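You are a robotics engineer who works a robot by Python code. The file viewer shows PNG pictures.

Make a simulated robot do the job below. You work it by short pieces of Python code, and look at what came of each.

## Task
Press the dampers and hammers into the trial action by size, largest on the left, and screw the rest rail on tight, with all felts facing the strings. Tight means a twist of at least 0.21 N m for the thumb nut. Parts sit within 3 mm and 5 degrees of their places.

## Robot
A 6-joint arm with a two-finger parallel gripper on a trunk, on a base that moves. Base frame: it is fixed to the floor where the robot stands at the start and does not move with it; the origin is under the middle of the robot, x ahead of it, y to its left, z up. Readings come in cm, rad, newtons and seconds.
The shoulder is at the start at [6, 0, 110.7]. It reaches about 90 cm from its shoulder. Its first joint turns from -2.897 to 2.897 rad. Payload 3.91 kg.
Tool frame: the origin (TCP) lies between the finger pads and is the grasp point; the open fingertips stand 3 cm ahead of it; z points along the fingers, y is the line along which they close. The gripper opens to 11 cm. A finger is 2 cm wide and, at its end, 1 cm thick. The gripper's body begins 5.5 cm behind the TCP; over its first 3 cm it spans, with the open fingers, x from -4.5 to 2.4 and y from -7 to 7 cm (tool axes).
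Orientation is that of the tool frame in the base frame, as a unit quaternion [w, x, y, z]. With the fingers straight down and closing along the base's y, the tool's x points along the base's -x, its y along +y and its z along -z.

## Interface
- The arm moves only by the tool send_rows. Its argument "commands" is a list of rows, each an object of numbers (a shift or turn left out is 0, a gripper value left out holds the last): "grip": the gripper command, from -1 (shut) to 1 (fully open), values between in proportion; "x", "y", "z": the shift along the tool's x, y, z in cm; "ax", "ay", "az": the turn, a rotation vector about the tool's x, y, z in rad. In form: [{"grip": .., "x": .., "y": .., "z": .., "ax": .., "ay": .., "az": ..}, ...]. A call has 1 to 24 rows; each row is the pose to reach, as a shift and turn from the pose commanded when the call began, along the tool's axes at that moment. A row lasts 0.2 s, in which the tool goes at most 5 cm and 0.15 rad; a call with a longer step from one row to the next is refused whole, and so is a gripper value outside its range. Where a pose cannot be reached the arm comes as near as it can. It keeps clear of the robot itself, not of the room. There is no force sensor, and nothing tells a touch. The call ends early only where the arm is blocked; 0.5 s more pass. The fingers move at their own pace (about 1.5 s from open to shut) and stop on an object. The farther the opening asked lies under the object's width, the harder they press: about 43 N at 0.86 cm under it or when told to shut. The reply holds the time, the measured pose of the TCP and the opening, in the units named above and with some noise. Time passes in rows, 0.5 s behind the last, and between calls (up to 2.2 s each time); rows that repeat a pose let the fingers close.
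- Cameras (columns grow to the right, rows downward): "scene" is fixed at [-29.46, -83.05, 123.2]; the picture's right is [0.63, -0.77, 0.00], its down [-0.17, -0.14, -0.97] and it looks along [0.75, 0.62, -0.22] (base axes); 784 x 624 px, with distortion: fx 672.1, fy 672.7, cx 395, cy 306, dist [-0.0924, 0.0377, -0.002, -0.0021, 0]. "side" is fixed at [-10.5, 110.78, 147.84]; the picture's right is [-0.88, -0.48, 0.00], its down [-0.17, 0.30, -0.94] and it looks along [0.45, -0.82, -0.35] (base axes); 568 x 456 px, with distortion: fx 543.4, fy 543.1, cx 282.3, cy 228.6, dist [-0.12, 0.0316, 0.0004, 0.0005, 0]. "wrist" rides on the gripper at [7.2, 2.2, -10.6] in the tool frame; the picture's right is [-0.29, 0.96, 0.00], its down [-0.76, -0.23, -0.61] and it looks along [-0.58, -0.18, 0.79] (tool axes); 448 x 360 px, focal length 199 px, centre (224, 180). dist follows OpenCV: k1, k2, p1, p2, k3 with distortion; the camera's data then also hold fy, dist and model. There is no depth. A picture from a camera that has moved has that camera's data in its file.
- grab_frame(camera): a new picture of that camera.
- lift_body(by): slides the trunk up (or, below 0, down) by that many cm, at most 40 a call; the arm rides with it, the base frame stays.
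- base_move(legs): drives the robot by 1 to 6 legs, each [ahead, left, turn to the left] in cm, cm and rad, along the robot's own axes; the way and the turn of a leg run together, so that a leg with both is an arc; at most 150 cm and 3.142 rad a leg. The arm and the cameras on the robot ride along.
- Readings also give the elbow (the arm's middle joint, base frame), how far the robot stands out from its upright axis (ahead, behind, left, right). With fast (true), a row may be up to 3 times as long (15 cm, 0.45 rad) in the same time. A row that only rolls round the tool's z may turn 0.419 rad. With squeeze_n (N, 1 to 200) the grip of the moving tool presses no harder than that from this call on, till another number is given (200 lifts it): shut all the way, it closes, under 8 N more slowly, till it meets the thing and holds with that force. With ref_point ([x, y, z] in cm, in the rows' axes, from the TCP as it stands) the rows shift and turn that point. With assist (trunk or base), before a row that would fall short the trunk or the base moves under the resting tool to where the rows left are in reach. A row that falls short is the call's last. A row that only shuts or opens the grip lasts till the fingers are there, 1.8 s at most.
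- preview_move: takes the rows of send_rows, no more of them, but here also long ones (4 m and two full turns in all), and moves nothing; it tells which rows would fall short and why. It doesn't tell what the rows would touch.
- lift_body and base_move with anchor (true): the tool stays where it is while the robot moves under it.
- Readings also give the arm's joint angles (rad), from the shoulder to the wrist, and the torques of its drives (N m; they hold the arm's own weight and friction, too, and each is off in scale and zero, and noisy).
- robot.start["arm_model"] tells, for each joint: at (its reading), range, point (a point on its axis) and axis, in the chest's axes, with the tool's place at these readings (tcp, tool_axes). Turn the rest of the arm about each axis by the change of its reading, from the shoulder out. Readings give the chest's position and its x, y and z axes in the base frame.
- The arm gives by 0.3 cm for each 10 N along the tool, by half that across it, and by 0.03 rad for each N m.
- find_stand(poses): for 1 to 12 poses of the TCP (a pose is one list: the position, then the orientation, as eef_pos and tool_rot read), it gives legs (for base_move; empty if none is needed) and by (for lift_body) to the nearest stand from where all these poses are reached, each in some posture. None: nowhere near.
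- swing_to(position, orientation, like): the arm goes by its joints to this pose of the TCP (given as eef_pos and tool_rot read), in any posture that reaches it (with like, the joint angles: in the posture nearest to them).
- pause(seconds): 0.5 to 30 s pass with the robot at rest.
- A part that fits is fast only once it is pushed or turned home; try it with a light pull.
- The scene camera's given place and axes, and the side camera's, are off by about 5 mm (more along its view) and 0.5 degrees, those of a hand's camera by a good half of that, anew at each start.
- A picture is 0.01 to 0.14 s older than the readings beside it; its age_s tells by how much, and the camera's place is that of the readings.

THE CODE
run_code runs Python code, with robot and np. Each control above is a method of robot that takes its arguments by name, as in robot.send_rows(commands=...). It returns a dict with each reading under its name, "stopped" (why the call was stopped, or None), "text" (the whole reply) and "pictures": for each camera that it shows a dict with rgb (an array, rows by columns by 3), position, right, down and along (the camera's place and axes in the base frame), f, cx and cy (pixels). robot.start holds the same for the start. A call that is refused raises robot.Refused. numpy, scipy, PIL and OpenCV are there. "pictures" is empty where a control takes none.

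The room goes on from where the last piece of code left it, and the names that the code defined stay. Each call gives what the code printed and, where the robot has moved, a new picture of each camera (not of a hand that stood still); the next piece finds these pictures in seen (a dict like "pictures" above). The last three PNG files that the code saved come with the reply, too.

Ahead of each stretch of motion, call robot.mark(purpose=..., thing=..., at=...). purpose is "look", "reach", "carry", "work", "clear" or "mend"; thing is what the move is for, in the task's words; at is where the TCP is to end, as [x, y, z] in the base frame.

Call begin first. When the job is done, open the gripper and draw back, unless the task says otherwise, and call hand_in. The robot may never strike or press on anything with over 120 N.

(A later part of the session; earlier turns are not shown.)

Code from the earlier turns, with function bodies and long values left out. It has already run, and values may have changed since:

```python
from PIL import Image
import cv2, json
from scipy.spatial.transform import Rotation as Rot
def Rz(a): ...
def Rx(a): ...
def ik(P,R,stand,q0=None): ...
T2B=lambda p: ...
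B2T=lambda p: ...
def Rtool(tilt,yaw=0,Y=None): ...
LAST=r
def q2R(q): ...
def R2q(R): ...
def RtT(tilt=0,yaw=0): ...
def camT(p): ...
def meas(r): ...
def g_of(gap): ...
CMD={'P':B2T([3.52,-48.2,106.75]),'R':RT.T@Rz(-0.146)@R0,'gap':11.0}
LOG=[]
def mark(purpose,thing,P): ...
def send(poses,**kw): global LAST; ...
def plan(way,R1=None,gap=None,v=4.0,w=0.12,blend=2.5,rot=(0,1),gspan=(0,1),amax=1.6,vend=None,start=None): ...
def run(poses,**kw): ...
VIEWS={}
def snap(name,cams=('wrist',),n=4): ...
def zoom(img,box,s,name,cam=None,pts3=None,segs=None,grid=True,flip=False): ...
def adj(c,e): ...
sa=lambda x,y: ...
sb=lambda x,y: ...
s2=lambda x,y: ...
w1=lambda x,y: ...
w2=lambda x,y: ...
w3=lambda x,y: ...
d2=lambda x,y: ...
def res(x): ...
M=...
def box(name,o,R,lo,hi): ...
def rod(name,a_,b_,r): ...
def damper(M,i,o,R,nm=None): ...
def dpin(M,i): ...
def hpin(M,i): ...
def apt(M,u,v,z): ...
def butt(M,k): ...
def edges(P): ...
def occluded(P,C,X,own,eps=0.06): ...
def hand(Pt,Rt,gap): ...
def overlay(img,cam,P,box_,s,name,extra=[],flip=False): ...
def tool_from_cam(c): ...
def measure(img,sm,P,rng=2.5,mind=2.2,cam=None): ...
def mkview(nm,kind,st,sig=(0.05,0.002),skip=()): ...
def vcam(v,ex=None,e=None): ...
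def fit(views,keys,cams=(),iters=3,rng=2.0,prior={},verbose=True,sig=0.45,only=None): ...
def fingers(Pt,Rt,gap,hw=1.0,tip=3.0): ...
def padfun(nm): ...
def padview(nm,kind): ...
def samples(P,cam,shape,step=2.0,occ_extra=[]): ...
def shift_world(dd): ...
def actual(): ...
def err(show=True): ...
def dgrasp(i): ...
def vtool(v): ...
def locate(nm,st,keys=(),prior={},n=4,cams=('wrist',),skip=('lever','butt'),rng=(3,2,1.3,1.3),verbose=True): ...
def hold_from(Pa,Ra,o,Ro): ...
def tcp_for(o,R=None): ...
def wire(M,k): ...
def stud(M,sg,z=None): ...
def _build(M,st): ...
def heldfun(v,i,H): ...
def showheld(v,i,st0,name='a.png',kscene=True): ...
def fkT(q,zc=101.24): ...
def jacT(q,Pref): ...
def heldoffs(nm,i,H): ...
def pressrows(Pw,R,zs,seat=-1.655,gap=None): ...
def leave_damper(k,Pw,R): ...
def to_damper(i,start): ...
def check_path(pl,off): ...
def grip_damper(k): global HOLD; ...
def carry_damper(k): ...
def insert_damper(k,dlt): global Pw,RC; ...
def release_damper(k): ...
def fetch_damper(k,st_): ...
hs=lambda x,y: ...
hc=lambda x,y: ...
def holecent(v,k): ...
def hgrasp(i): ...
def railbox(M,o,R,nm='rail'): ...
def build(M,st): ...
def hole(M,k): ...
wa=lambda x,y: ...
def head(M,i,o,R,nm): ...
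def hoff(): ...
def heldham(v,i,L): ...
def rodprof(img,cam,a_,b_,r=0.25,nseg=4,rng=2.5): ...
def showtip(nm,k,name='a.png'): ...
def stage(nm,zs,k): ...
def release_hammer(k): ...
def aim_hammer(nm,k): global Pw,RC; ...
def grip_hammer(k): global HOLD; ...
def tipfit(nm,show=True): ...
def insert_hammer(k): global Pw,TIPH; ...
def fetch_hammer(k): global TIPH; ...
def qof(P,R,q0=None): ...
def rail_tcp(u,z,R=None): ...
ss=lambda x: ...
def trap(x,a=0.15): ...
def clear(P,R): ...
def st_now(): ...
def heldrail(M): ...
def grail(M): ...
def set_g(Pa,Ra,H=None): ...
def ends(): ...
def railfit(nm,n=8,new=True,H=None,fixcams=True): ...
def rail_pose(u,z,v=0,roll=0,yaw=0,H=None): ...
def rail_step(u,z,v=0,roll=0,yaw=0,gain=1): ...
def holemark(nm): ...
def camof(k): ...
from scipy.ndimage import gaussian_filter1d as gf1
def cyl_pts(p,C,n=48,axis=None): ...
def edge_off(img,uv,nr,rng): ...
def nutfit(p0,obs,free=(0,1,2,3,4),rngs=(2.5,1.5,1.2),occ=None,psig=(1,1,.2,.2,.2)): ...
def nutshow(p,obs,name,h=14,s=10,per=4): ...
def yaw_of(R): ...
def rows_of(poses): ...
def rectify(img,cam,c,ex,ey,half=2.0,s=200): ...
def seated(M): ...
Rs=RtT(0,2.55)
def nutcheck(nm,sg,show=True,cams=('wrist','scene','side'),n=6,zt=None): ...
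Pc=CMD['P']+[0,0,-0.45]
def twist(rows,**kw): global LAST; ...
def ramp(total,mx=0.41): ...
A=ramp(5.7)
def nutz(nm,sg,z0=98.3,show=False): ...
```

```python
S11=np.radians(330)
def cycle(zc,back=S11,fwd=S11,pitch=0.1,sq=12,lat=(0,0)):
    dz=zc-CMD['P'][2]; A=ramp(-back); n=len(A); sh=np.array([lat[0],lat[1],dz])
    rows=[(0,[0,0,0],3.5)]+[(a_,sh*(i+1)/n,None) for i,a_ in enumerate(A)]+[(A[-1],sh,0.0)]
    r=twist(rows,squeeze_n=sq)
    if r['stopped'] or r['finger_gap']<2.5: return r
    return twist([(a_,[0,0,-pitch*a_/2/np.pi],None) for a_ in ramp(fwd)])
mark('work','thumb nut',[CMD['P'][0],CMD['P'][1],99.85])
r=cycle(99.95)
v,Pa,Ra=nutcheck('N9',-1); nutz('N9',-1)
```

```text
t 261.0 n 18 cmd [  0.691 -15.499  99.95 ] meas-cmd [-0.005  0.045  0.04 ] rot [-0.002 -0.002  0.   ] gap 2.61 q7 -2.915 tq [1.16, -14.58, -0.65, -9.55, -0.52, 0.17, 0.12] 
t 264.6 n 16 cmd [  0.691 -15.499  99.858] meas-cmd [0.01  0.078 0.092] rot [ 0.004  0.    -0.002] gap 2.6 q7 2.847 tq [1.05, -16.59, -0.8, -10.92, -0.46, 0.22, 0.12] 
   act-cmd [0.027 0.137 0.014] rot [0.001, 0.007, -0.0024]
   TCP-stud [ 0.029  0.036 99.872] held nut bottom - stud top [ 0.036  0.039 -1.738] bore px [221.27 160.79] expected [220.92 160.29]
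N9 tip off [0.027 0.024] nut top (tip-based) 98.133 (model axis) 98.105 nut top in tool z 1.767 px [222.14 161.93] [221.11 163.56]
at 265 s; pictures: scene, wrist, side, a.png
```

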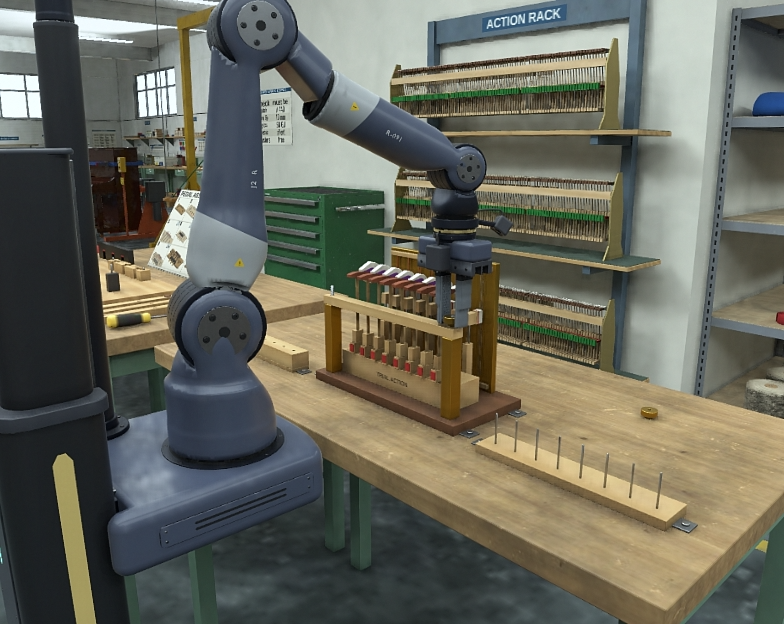

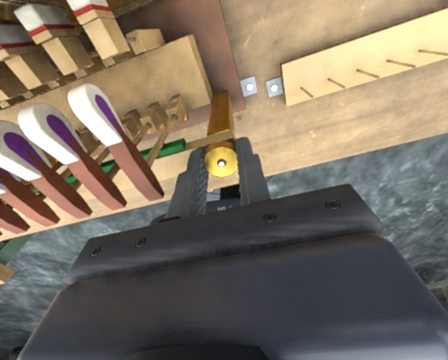

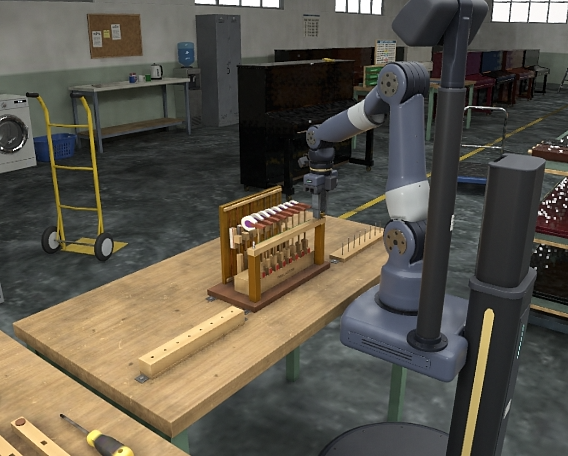

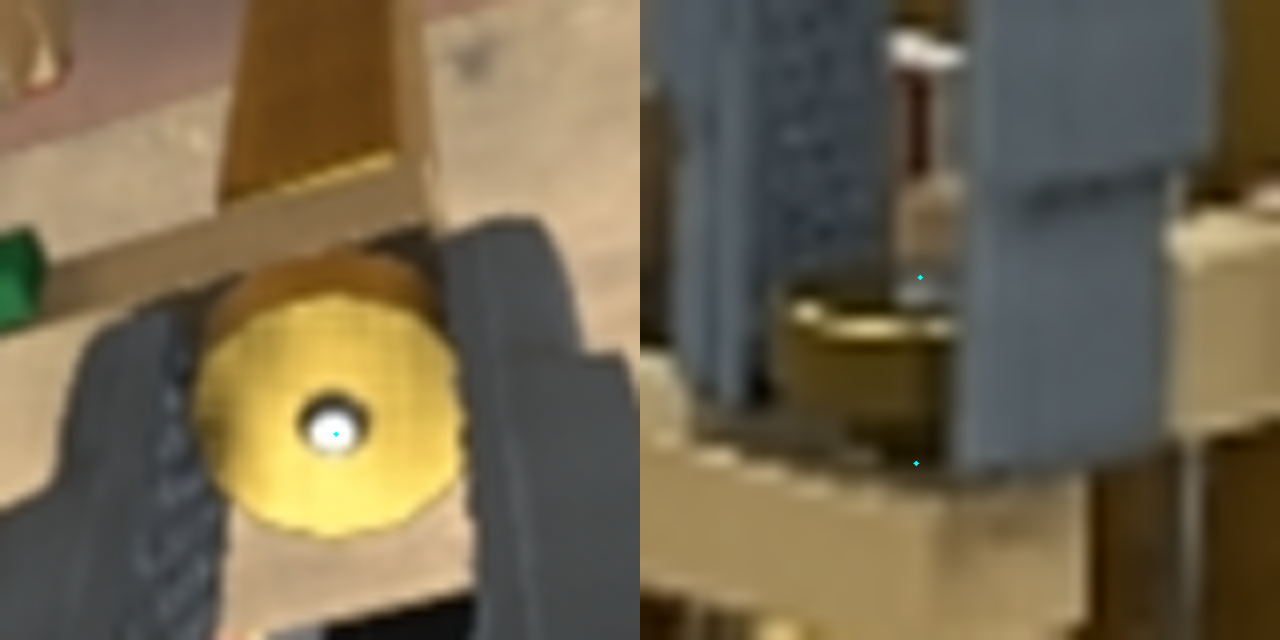

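```python
def cycle(zc,back=S11,fwd=S11,pitch=0.12,sq=12,lat=(0,0),shut=2.4):
    dz=zc-CMD['P'][2]; A=ramp(-back); n=len(A); sh=np.array([lat[0],lat[1],dz])
    rows=[(0,[0,0,0],3.5)]+[(a_,sh*(i+1)/n,None) for i,a_ in enumerate(A)]+[(A[-1],sh,shut)]
    r=twist(rows,squeeze_n=sq)
    if r['stopped'] or r['finger_gap']<2.5 or not fwd: return r
    return twist([(a_,[0,0,-pitch*a_/2/np.pi],None) for a_ in ramp(fwd)])
r=cycle(99.97,lat=(-0.02,-0.03))
v,Pa,Ra=nutcheck('N10',-1); nutz('N10',-1)
```

```text
t 269.7 n 18 cmd [  0.671 -15.529  99.97 ] meas-cmd [0.016 0.065 0.16 ] rot [-0.004 -0.001 -0.002] gap 2.67 q7 -2.915 tq [1.42, -14.28, -0.79, -9.64, -0.39, 0.33, 0.05] 
t 273.3 n 16 cmd [  0.671 -15.529  99.86 ] meas-cmd [-0.044  0.128  0.05 ] rot [ 0.002 -0.002 -0.   ] gap 2.56 q7 2.84 tq [1.15, -16.44, -0.51, -10.88, -0.55, 0.18, 0.17] 
   act-cmd [-0.064  0.165  0.057] rot [-0.0, -0.001, 0.0023]
   TCP-stud [-0.082  0.033 99.917] held nut bottom - stud top [-0.049  0.033 -1.693] bore px [220.88 159.16] expected [220.92 160.27]
N10 tip off [0.001 0.016] nut top (tip-based) 98.007 (model axis) 98.013 nut top in tool z 1.904 px [221.9  159.95] [220.88 162.42]
at 273 s; pictures: scene, wrist, side, a.png
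```

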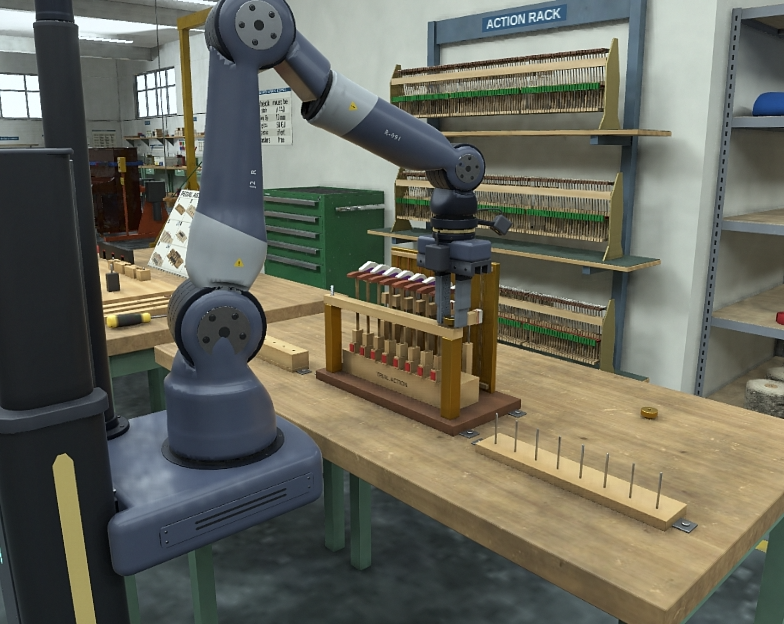

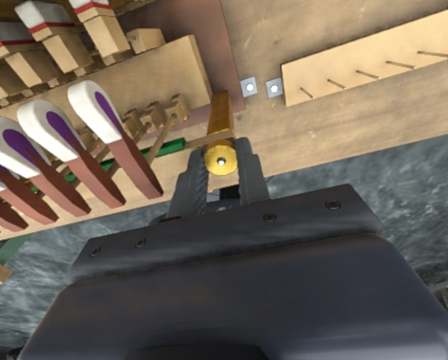

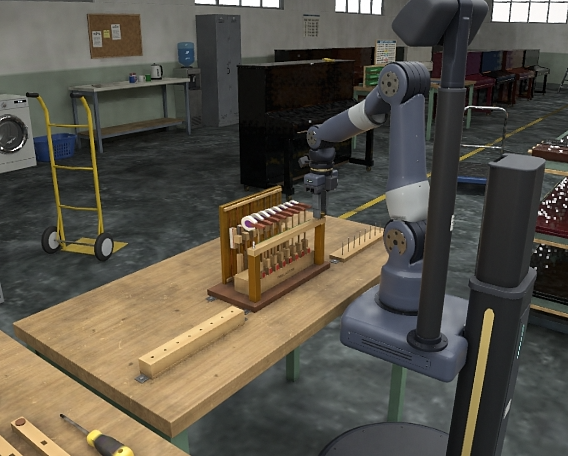

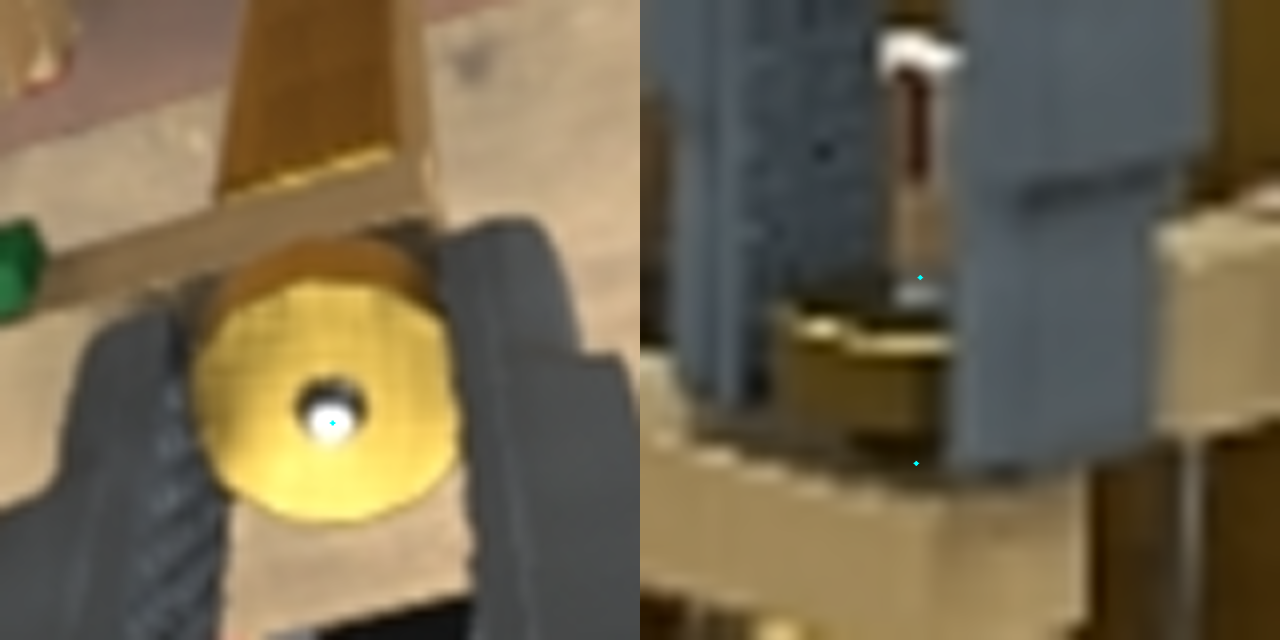

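```python
S7=np.radians(315)
r=cycle(99.95,back=S7,fwd=S7,pitch=0.125,lat=(0.02,0))
v,Pa,Ra=nutcheck('N11',-1); nutz('N11',-1,z0=97.9)
```

```text
t 277.8 n 17 cmd [  0.691 -15.529  99.95 ] meas-cmd [ 0.04  -0.029  0.17 ] rot [0.004 0.001 0.001] gap 2.62 q7 -2.656 tq [0.39, -15.84, -0.6, -10.01, 0.01, 0.21, 0.19] 
t 281.2 n 15 cmd [  0.691 -15.529  99.841] meas-cmd [ 0.083  0.159 -0.091] rot [ 0.002 -0.006 -0.   ] gap 2.73 q7 2.845 tq [-0.17, -15.3, -0.62, -8.84, 0.18, 0.55, 0.2] 
   act-cmd [0.006 0.175 0.06 ] rot [-0.0008, -0.0004, 0.0003]
   TCP-stud [ 0.007  0.043 99.9  ] held nut bottom - stud top [ 0.039  0.04  -1.71 ] bore px [221.13 159.42] expected [220.92 160.28]
N11 tip off [0.019 0.022] nut top (tip-based) 97.979 (model axis) 97.96 nut top in tool z 1.94 px [221.6  160.61] [221.19 163.29]
at 281 s; pictures: scene, wrist, side, a.png
```

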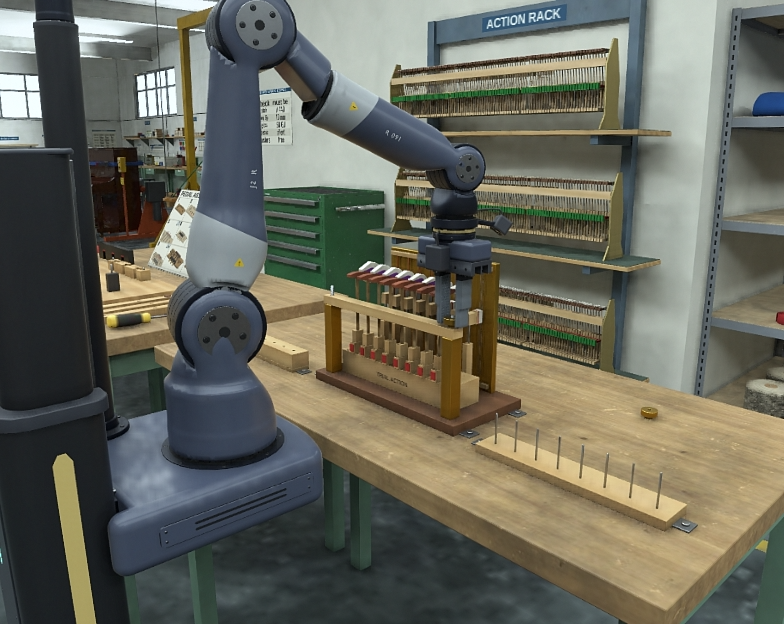

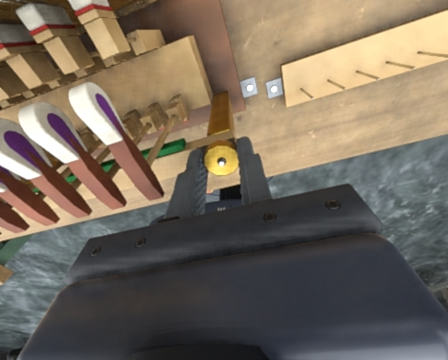

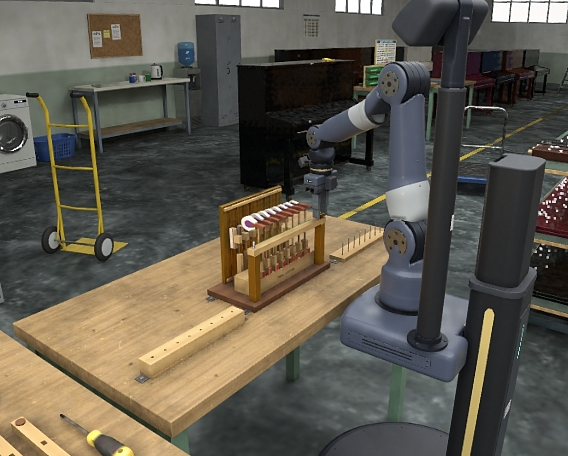

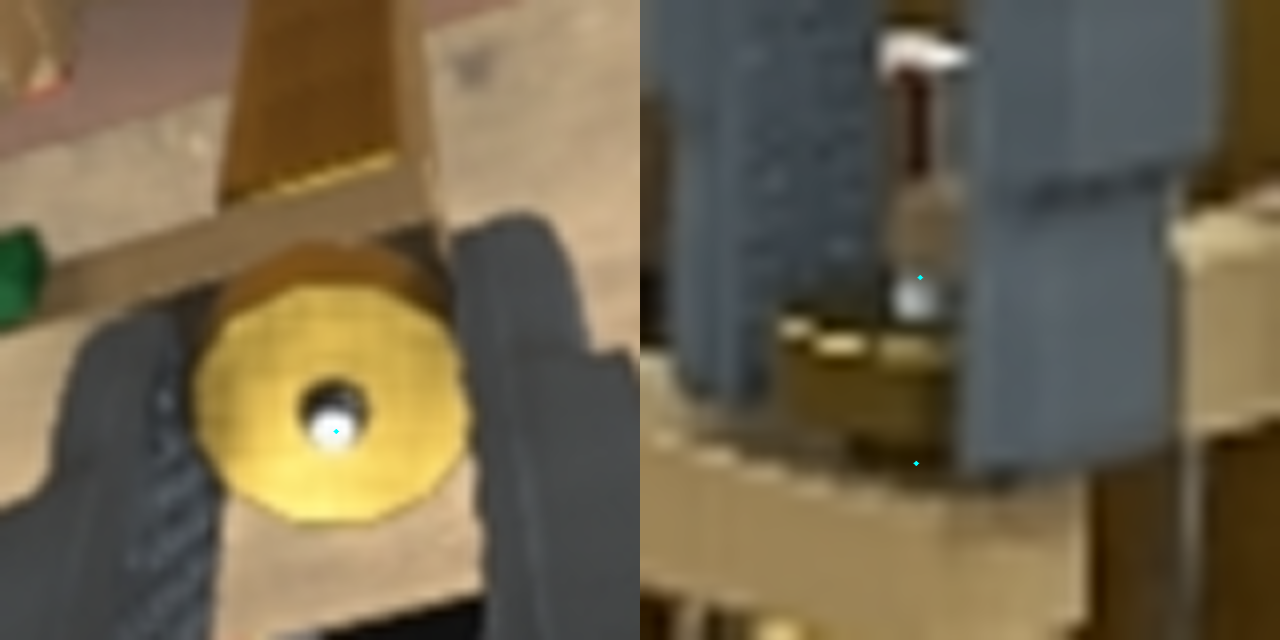

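```python
g=robot.grab_frame(camera='wrist'); print([k for k in g]); print(g['text'][:600])
for L in LOG[-14:]: print(L['r']['t'],L['r']['finger_gap'],L['r']['joint angles'][6],L['r']['joint torques'])
t=[zoom(VIEWS[k]['scene'],(440,310,466,334),14,None) for k in ('N8','N9','N10','N11')]
Image.fromarray(np.vstack([np.hstack(t[:2]),np.hstack(t[2:])])).save('a.png')
t=[zoom(VIEWS[k]['side'],(309,203,331,223),16,None) for k in ('N6','N8','N9','N10','N11','N1')]
Image.fromarray(np.vstack([np.hstack(t[:3]),np.hstack(t[3:])])).save('b.png')
```

```text
['stopped', 'text', 'taken', 'pictures']
taken
243.3 4.19 -1.129 [0.51, -33.44, -0.78, -9.7, -0.06, 0.19, 0.17]
244.8 2.72 -1.131 [0.52, -32.3, -0.72, -10.05, -0.07, 0.17, 0.2]
248.7 2.72 -2.857 [0.61, -15.27, -0.55, -10.82, 0.01, 0.19, 0.17]
250.3 2.72 -2.857 [0.36, -14.76, -0.65, -10.68, -0.1, 0.07, 0.18]
251.0 2.72 -2.859 [0.48, -15.25, -0.92, -10.31, -0.08, 0.07, 0.15]
251.8 2.73 -2.859 [0.75, -16.71, -0.52, -10.68, -0.28, -0.09, 0.16]
252.5 2.75 -2.861 [1.12, -10.28, -0.66, -6.27, -0.39, -0.03, 0.14]
256.1 2.74 2.847 [1.08, -13.42, -0.76, -10.33, -0.66, -0.37, 0.18]
261.0 2.61 -2.915 [1.16, -14.58, -0.65, -9.55, -0.52, 0.17, 0.12]
264.6 2.6 2.847 [1.05, -16.59, -0.8, -10.92, -0.46, 0.22, 0.12]
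269.7 2.67 -2.915 [1.42, -14.28, -0.79, -9.64, -0.39, 0.33, 0.05]
273.3 2.56 2.84 [1.15, -16.44, -0.51, -10.88, -0.55, 0.18, 0.17]
277.8 2.62 -2.656 [0.39, -15.84, -0.6, -10.01, 0.01, 0.21, 0.19]
281.2 2.73 2.845 [-0.17, -15.3, -0.62, -8.84, 0.18, 0.55, 0.2]
Traceback (most recent call last):
  File "code102", line 5, in <module>
    t=[zoom(VIEWS[k]['side'],(309,203,331,223),16,None) for k in ('N6','N8','N9','N10','N11','N1')]
            ~~~~~~~~^^^^^^^^
KeyError: 'side'
at 281 s; pictures: a.png
```

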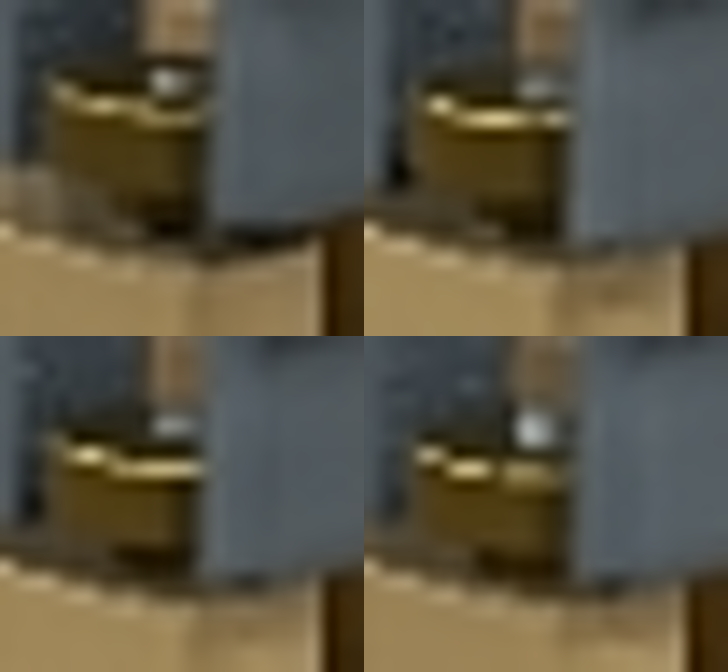

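```python
def nutphase(nm,zt,sg=None,c=None,show=False):
    d=VIEWS[nm]
    if 'view' in d: cw=vcam(d['view']); Pa,Ra=vtool(d['view'])
    else: cw=camof(nm); Pa,Ra=tool_from_cam(d['wrist_cam'])
    c=stud(M,sg,zt) if c is None else c
    th=np.radians(np.arange(0,360,1.5)); rr=np.arange(1.1,1.65,0.01)
    # angle clockwise from above, from the tool's x
    X=c+rr[None,:,None]*(np.cos(th)[:,None,None]*Ra[:,0]+np.sin(th)[:,None,None]*Ra[:,1])
    uv=cw.proj(X.reshape(-1,3)).reshape(len(th),len(rr),2).astype(np.float32)
    pr=cv2.remap(d['wrist'].astype(np.float32),uv[...,0],uv[...,1],cv2.INTER_CUBIC)
    y=pr[...,0]+pr[...,1]-pr[...,2]; g=-gf1(y,3,axis=1,order=1); g=np.maximum(g,0)**4; re=(g*rr).sum(1)/(g.sum(1)+1e-9)
    dg=np.degrees(th); ok=(dg<62)|(dg>298)|((dg>135)&(dg<235))
    seg=((dg>100)&(dg<260)).astype(float)
    B=np.c_[np.cos(12*th),np.sin(12*th),np.array([f*s_ for s_ in(seg,1-seg) for f in (np.ones_like(th),np.cos(th),np.sin(th),np.sin(2*th))]).T]
    co=np.linalg.lstsq(B[ok],re[ok],rcond=None)[0]; ph=np.degrees(np.arctan2(co[1],co[0]))/12
    yw=np.degrees(yaw_of(Ra))
    print(nm,'gap',d['gap'],'corner at',round(ph%30,1),'deg in tool; in room',round((ph-yw)%30,1),'amp',round(np.hypot(*co[:2]),3))
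    return rectify(d['wrist'],cw,c,Ra[:,1],Ra[:,0],half=1.8,s=100)
t=[nutphase('N2',81.3,c=np.array([19.506,-29.053,81.312]))]+[nutphase(k,z,-1) for k,z in (('N7',98.3),('N8',98.25),('N9',98.11),('N10',98.01),('N11',97.96))]
Image.fromarray(np.vstack([np.hstack(t[:3]),np.hstack(t[3:])])).save('a.png')
```

```text
N2 gap 2.72 corner at 15.6 deg in tool; in room 5.7 amp 0.013
N7 gap 2.75 corner at 17.5 deg in tool; in room 21.1 amp 0.014
N8 gap 2.74 corner at 16.7 deg in tool; in room 17.1 amp 0.019
N9 gap 2.6 corner at 18.6 deg in tool; in room 19.2 amp 0.023
N10 gap 2.56 corner at 5.8 deg in tool; in room 6.1 amp 0.013
N11 gap 2.73 corner at 4.6 deg in tool; in room 5.1 amp 0.012
at 281 s; pictures: a.png
```

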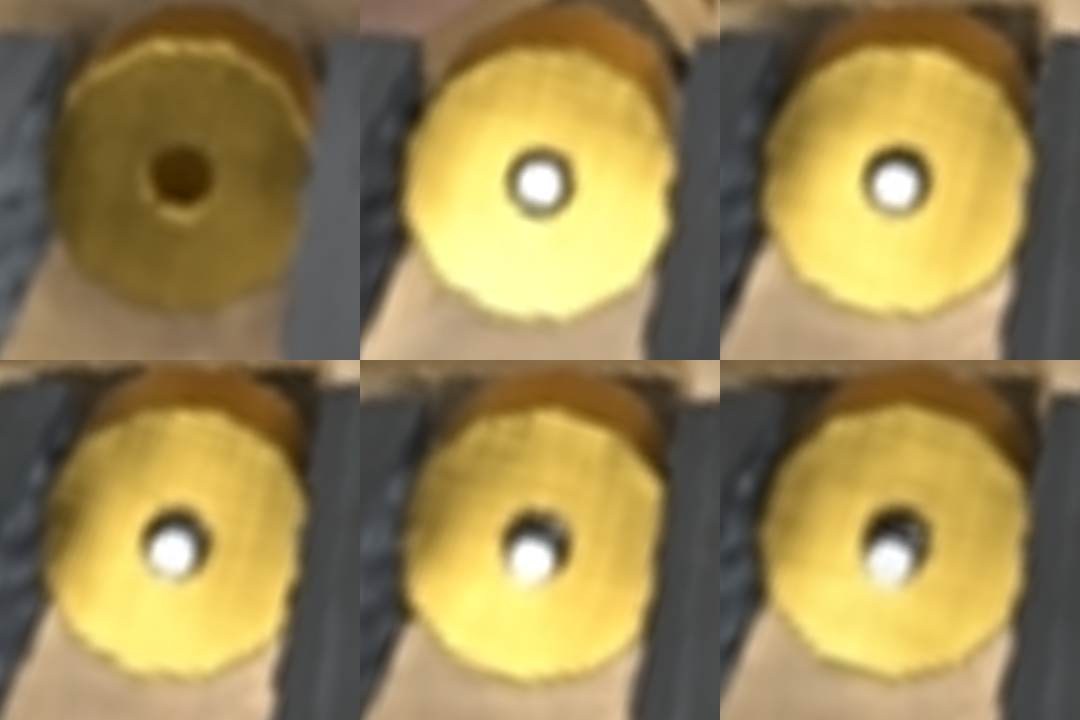

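```python
mark('work','thumb nut',CMD['P'])
r=cycle(99.86,back=np.radians(301),fwd=0,sq=28,shut=0.0,lat=(0,-0.02))
v,Pa,Ra=nutcheck('N12',-1,show=False); nutz('N12',-1,z0=97.95); t=[nutphase('N12',97.96,-1)]
r=twist([(0.06,[0,0,0],None),(0.12,[0,0,0],None)])
v,Pa,Ra=nutcheck('N13',-1); nutz('N13',-1,z0=97.95); t+=[nutphase('N13',97.96,-1)]
Image.fromarray(np.hstack(t)).save('b.png')
```

```text
t 285.8 n 16 cmd [  0.691 -15.549  99.86 ] meas-cmd [ 0.127 -0.118  0.1  ] rot [ 0.002 -0.001 -0.   ] gap 2.64 q7 -2.41 tq [-0.38, -16.69, -0.55, -9.44, 0.28, 0.51, 0.14] 
   act-cmd [0.077 0.086 0.007] rot [0.001, 0.0021, 0.0006]
   TCP-stud [ 0.078 -0.066 99.867] held nut bottom - stud top [ 0.087 -0.089 -1.743] bore px [221.54 161.52] expected [220.9  160.33]
N12 tip off [-0.009 -0.02 ] nut top (tip-based) 97.967 (model axis) 97.94 nut top in tool z 1.927 px [222.03 161.69] [221.92 164.48]
N12 gap 2.64 corner at 5.5 deg in tool; in room 5.0 amp 0.019
t 286.6 n 2 cmd [  0.691 -15.549  99.86 ] meas-cmd [ 0.106 -0.111  0.1  ] rot [-0.002 -0.003 -0.002] gap 2.64 q7 -2.288 tq [-0.58, -15.4, -0.7, -8.64, 0.35, 0.41, 0.19] 
   act-cmd [ 0.06   0.137 -0.054] rot [-0.003, -0.0011, 0.0012]
   TCP-stud [ 0.061 -0.015 99.806] held nut bottom - stud top [ 0.077 -0.052 -1.804] bore px [221.62 161.74] expected [220.92 160.33]
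N13 tip off [ 0.001 -0.016] nut top (tip-based) 97.969 (model axis) 97.942 nut top in tool z 1.864 px [222.23 161.56] [221.78 164.33]
N13 gap 2.64 corner at 5.5 deg in tool; in room 11.8 amp 0.015
at 287 s; pictures: scene, wrist, side, a.png, b.png
```

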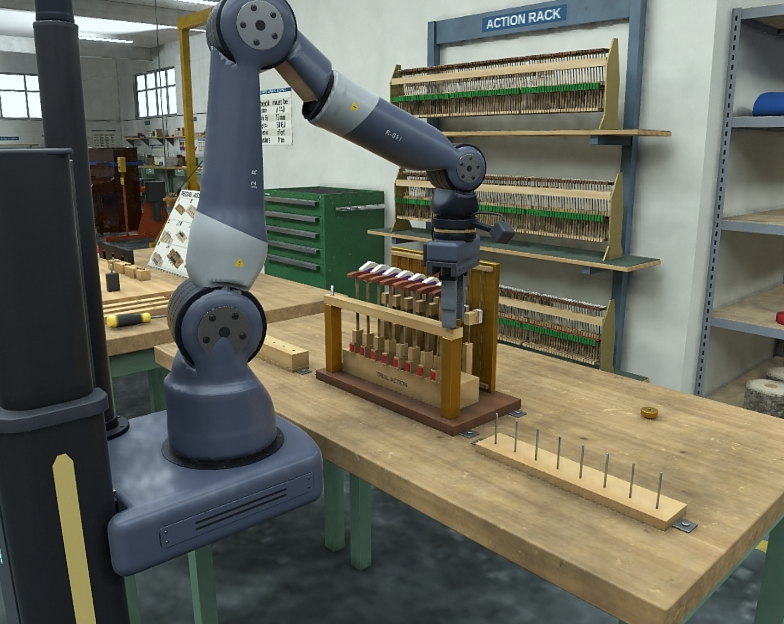

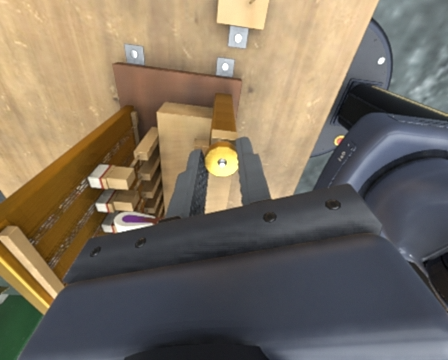

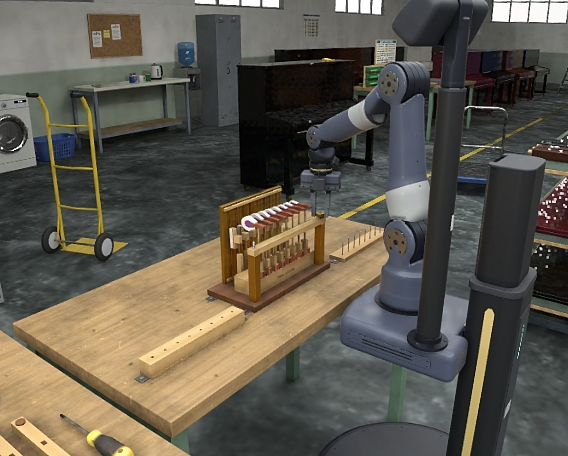

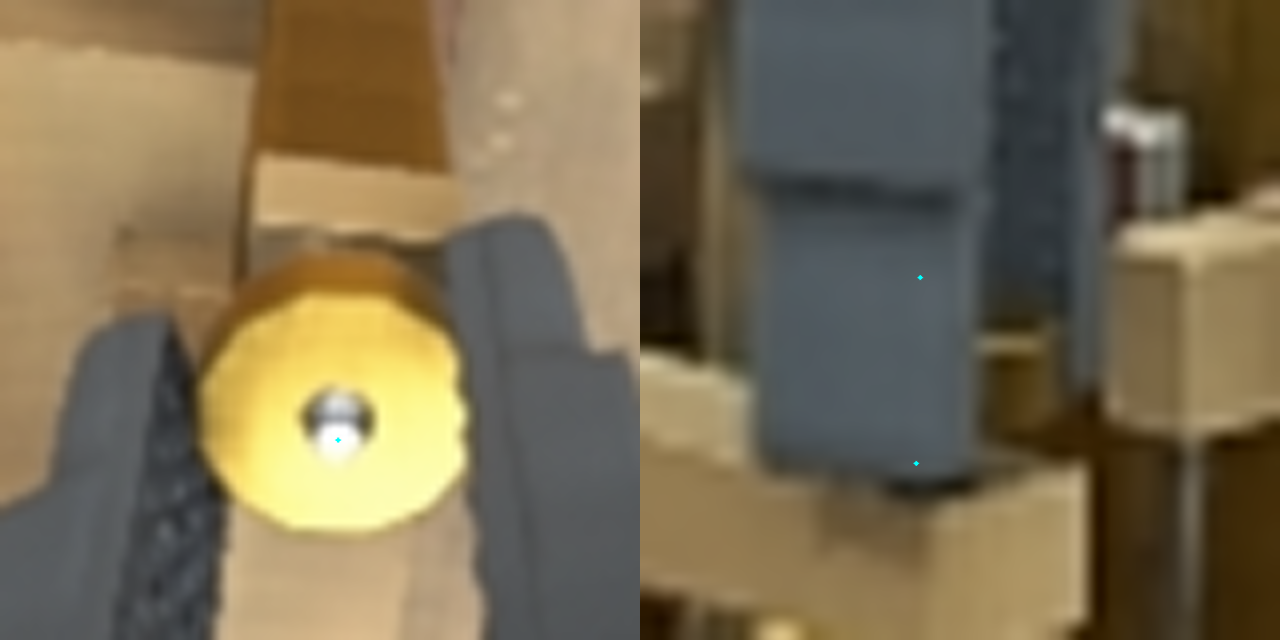

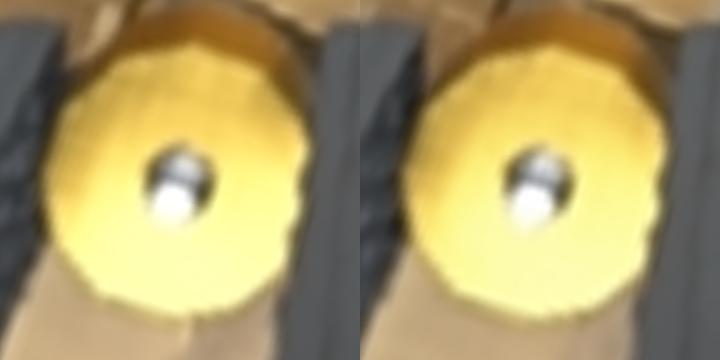

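```python
def step(deg,nm,sg,zt,mx=0.41,pitch=0.1,**kw):
    r=twist([(a_,[0,0,-pitch*a_/2/np.pi],None) for a_ in ramp(np.radians(deg),mx)],**kw)
    v,Pa,Ra=nutcheck(nm,sg); nutz(nm,sg,z0=zt); return nutphase(nm,zt,sg)
t=step(50,'N14',-1,97.95,mx=0.3)
```

```text
t 287.7 n 4 cmd [  0.691 -15.549  99.846] meas-cmd [-0.094  0.012  0.044] rot [ 0.     0.    -0.002] gap 2.64 q7 -1.415 tq [0.04, -14.43, -0.71, -12.11, 0.53, -0.76, 0.23] 
   act-cmd [0.02  0.071 0.036] rot [-0.0012, 0.003, 0.0007]
   TCP-stud [ 0.021 -0.081 99.882] held nut bottom - stud top [-0.002 -0.112 -1.728] bore px [221.44 155.69] expected [220.92 160.35]
N14 tip off [-0.221 -0.293] nut top (tip-based) 98.481 (model axis) 97.895 nut top in tool z 1.987 px [221.87 160.97] [221.34 160.11]
N14 gap 2.64 corner at 14.5 deg in tool; in room 10.8 amp 0.002
at 288 s; pictures: scene, wrist, side, a.png
```

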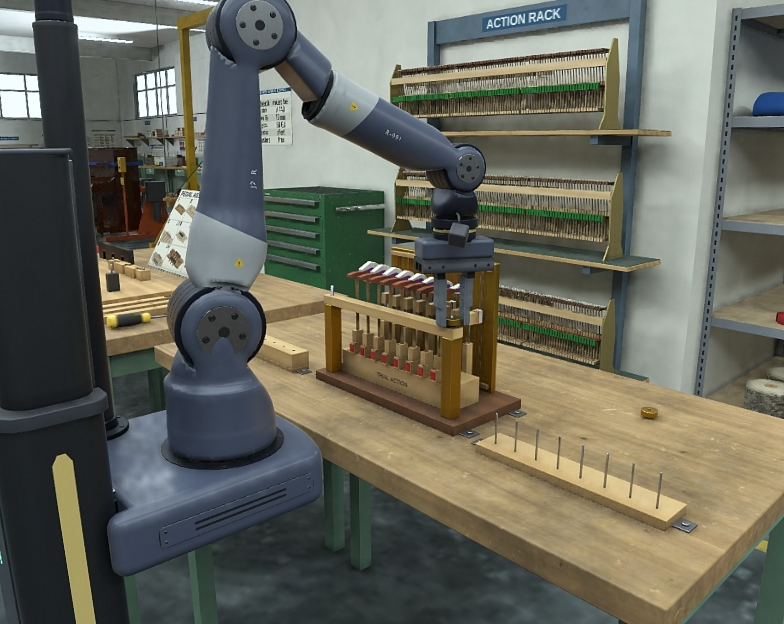

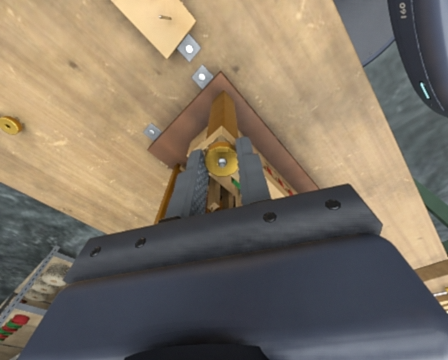

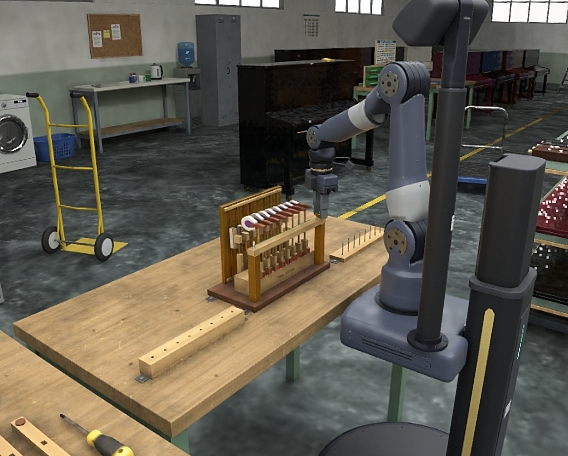

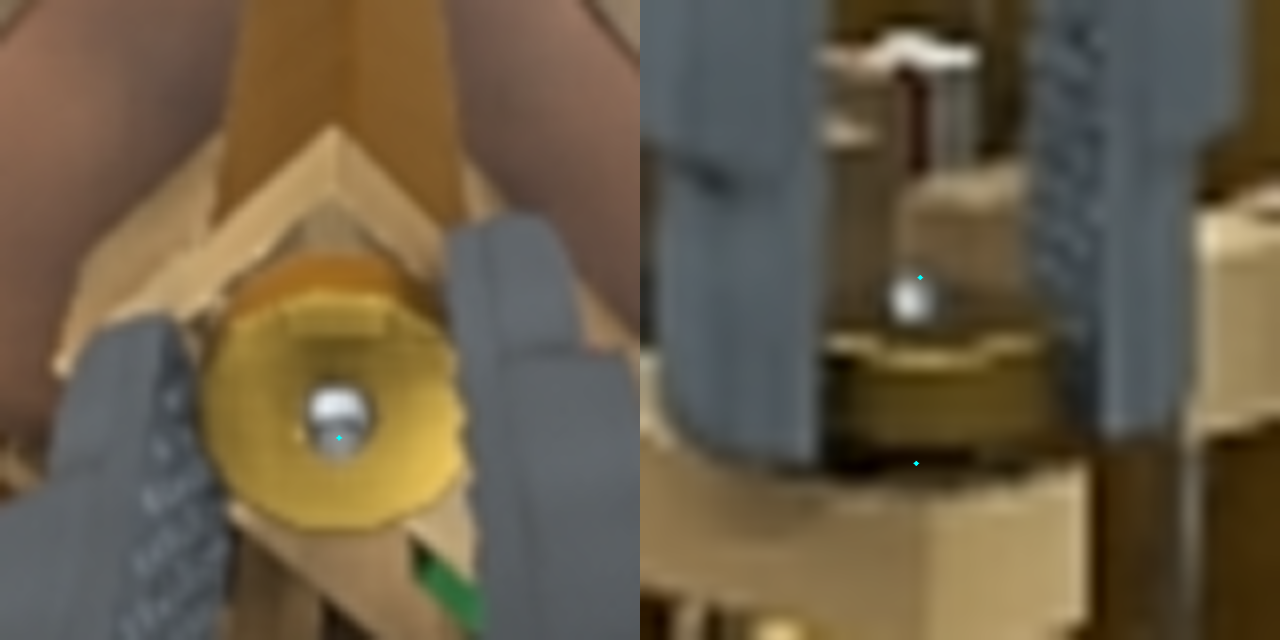

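```python
t=step(70,'N15',-1,97.93,mx=0.3)
```

```text
t 289.2 n 6 cmd [  0.691 -15.549  99.827] meas-cmd [-0.072  0.207  0.023] rot [ 0.006  0.006 -0.   ] gap 2.63 q7 -0.197 tq [1.26, -14.41, -0.78, -12.07, -0.37, -0.75, 0.17] 
   act-cmd [-0.017  0.153  0.025] rot [0.004, 0.0055, 0.0004]
   TCP-stud [-0.016  0.001 99.851] held nut bottom - stud top [-0.063  0.017 -1.759] bore px [219.28 157.18] expected [220.96 160.32]
N15 tip off [-0.334  0.208] nut top (tip-based) 98.632 (model axis) 98.005 nut top in tool z 1.847 px [221.46 161.66] [221.83 159.72]
N15 gap 2.63 corner at 12.6 deg in tool; in room 19.0 amp 0.019
at 289 s; pictures: scene, wrist, side, a.png
```

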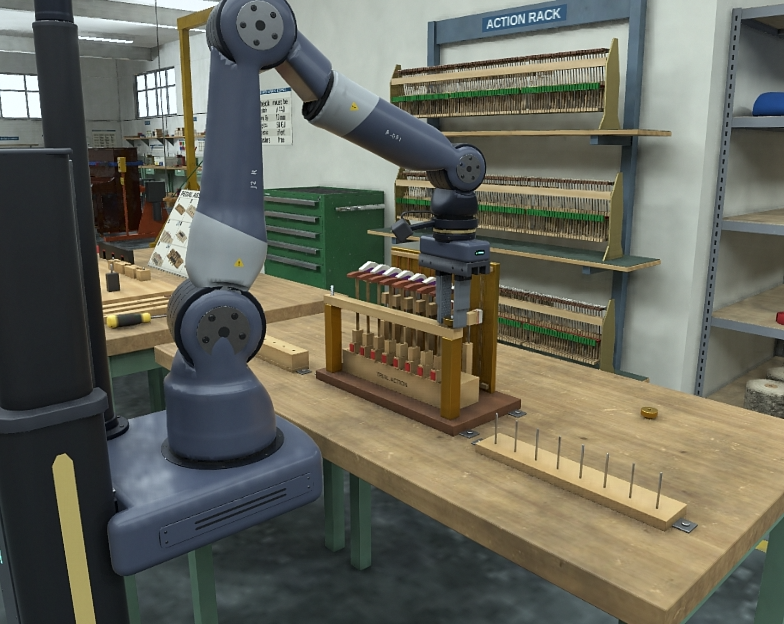

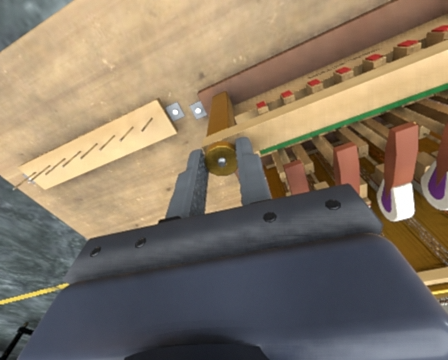

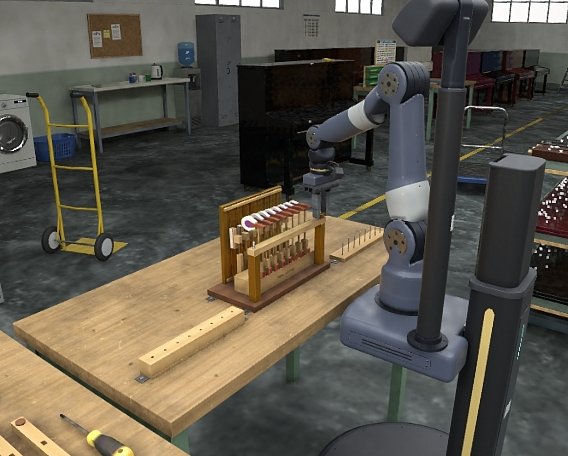

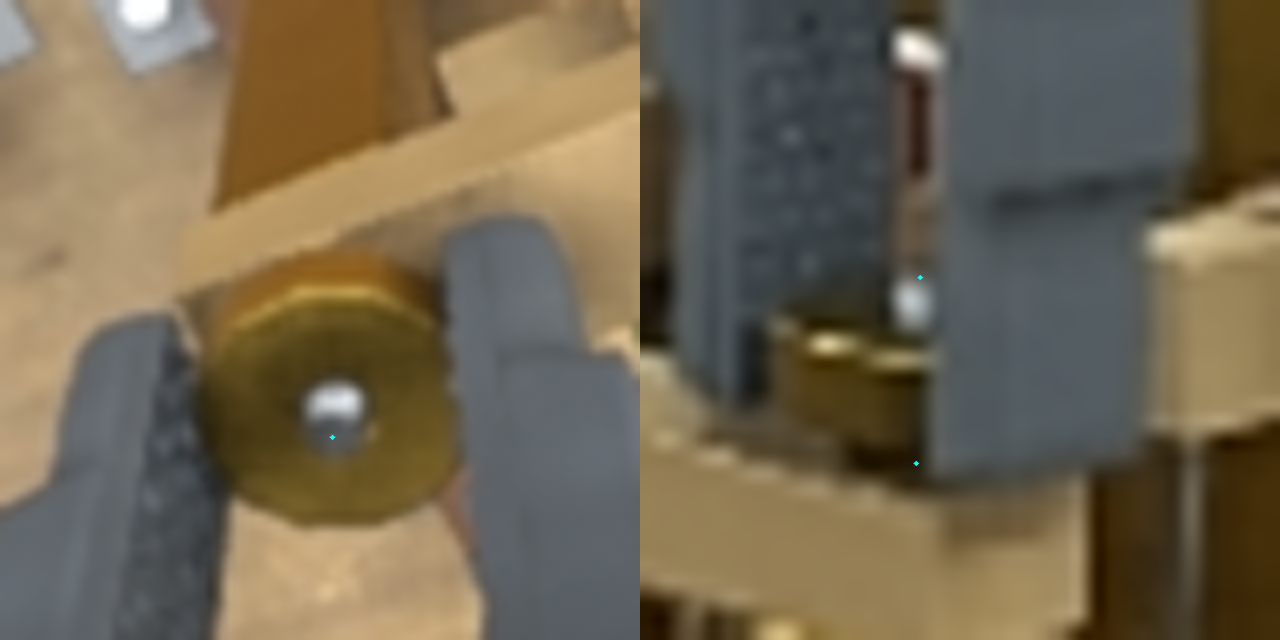

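```python
t=step(85,'N16',-1,97.9,mx=0.35)
```

```text
t 290.8 n 6 cmd [  0.691 -15.549  99.803] meas-cmd [ 0.042  0.183 -0.053] rot [ 0.003 -0.005  0.002] gap 2.51 q7 1.285 tq [1.21, -16.55, -0.73, -10.03, -0.24, 0.22, 0.26] 
   act-cmd [-0.006  0.088 -0.02 ] rot [0.0017, 0.0009, 0.002]
   TCP-stud [-0.005 -0.064 99.783] held nut bottom - stud top [-0.007 -0.028 -1.827] bore px [221.89 158.86] expected [220.96 160.32]
N16 tip off [0.042 0.163] nut top (tip-based) 98.206 (model axis) 97.936 nut top in tool z 1.847 px [221.6 160.7] [220.67 161.78]
N16 gap 2.51 corner at 20.7 deg in tool; in room 22.0 amp 0.023
at 291 s; pictures: scene, wrist, side, a.png
```

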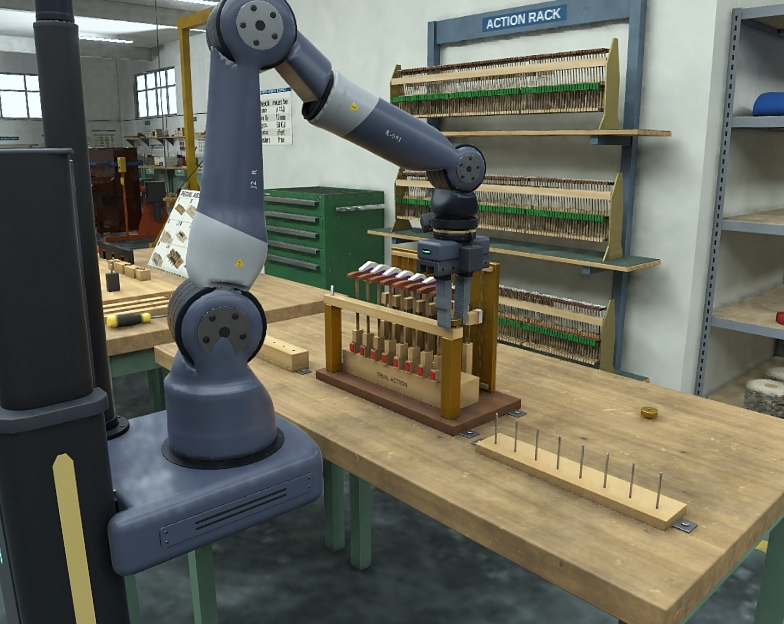

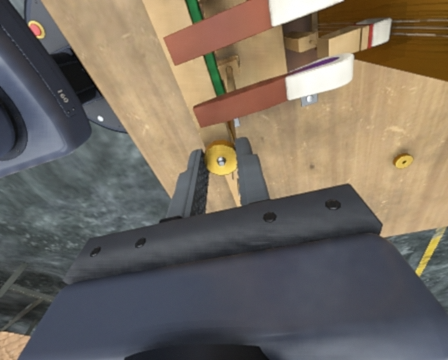

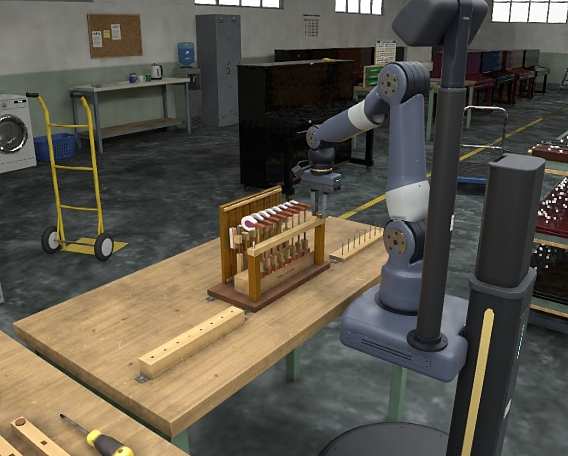

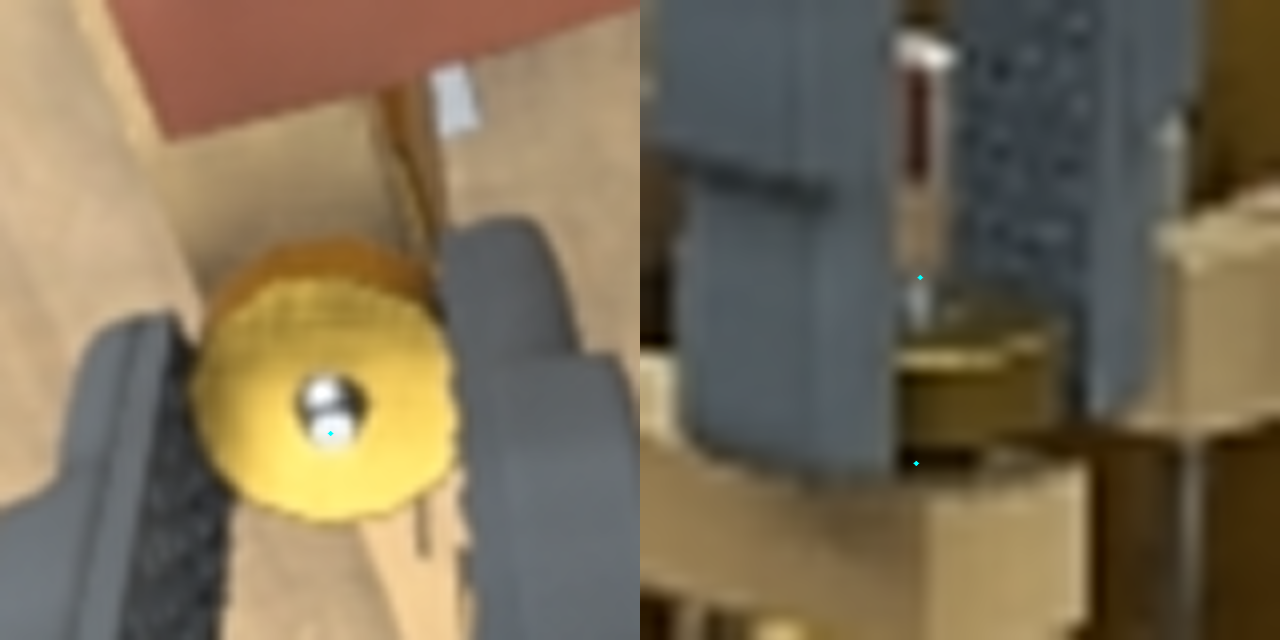

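```python
t=step(8,'N17',-1,97.9,mx=0.1)
```

```text
t 291.6 n 3 cmd [  0.691 -15.549  99.801] meas-cmd [ 0.044  0.173 -0.051] rot [ 0.003 -0.     0.005] gap 2.51 q7 1.419 tq [1.62, -16.03, -0.68, -12.17, -0.56, -0.24, 0.34] 
   act-cmd [-0.012  0.127  0.02 ] rot [-0.0009, 0.0023, 0.0051]
   TCP-stud [-0.011 -0.025 99.821] held nut bottom - stud top [-0.014  0.002 -1.789] bore px [222.14 159.66] expected [220.98 160.28]
N17 tip off [0.036 0.149] nut top (tip-based) 98.141 (model axis) 97.902 nut top in tool z 1.919 px [221.36 160.48] [220.61 162.02]
N17 gap 2.51 corner at 22.6 deg in tool; in room 1.6 amp 0.023
at 292 s; pictures: scene, wrist, side, a.png
```

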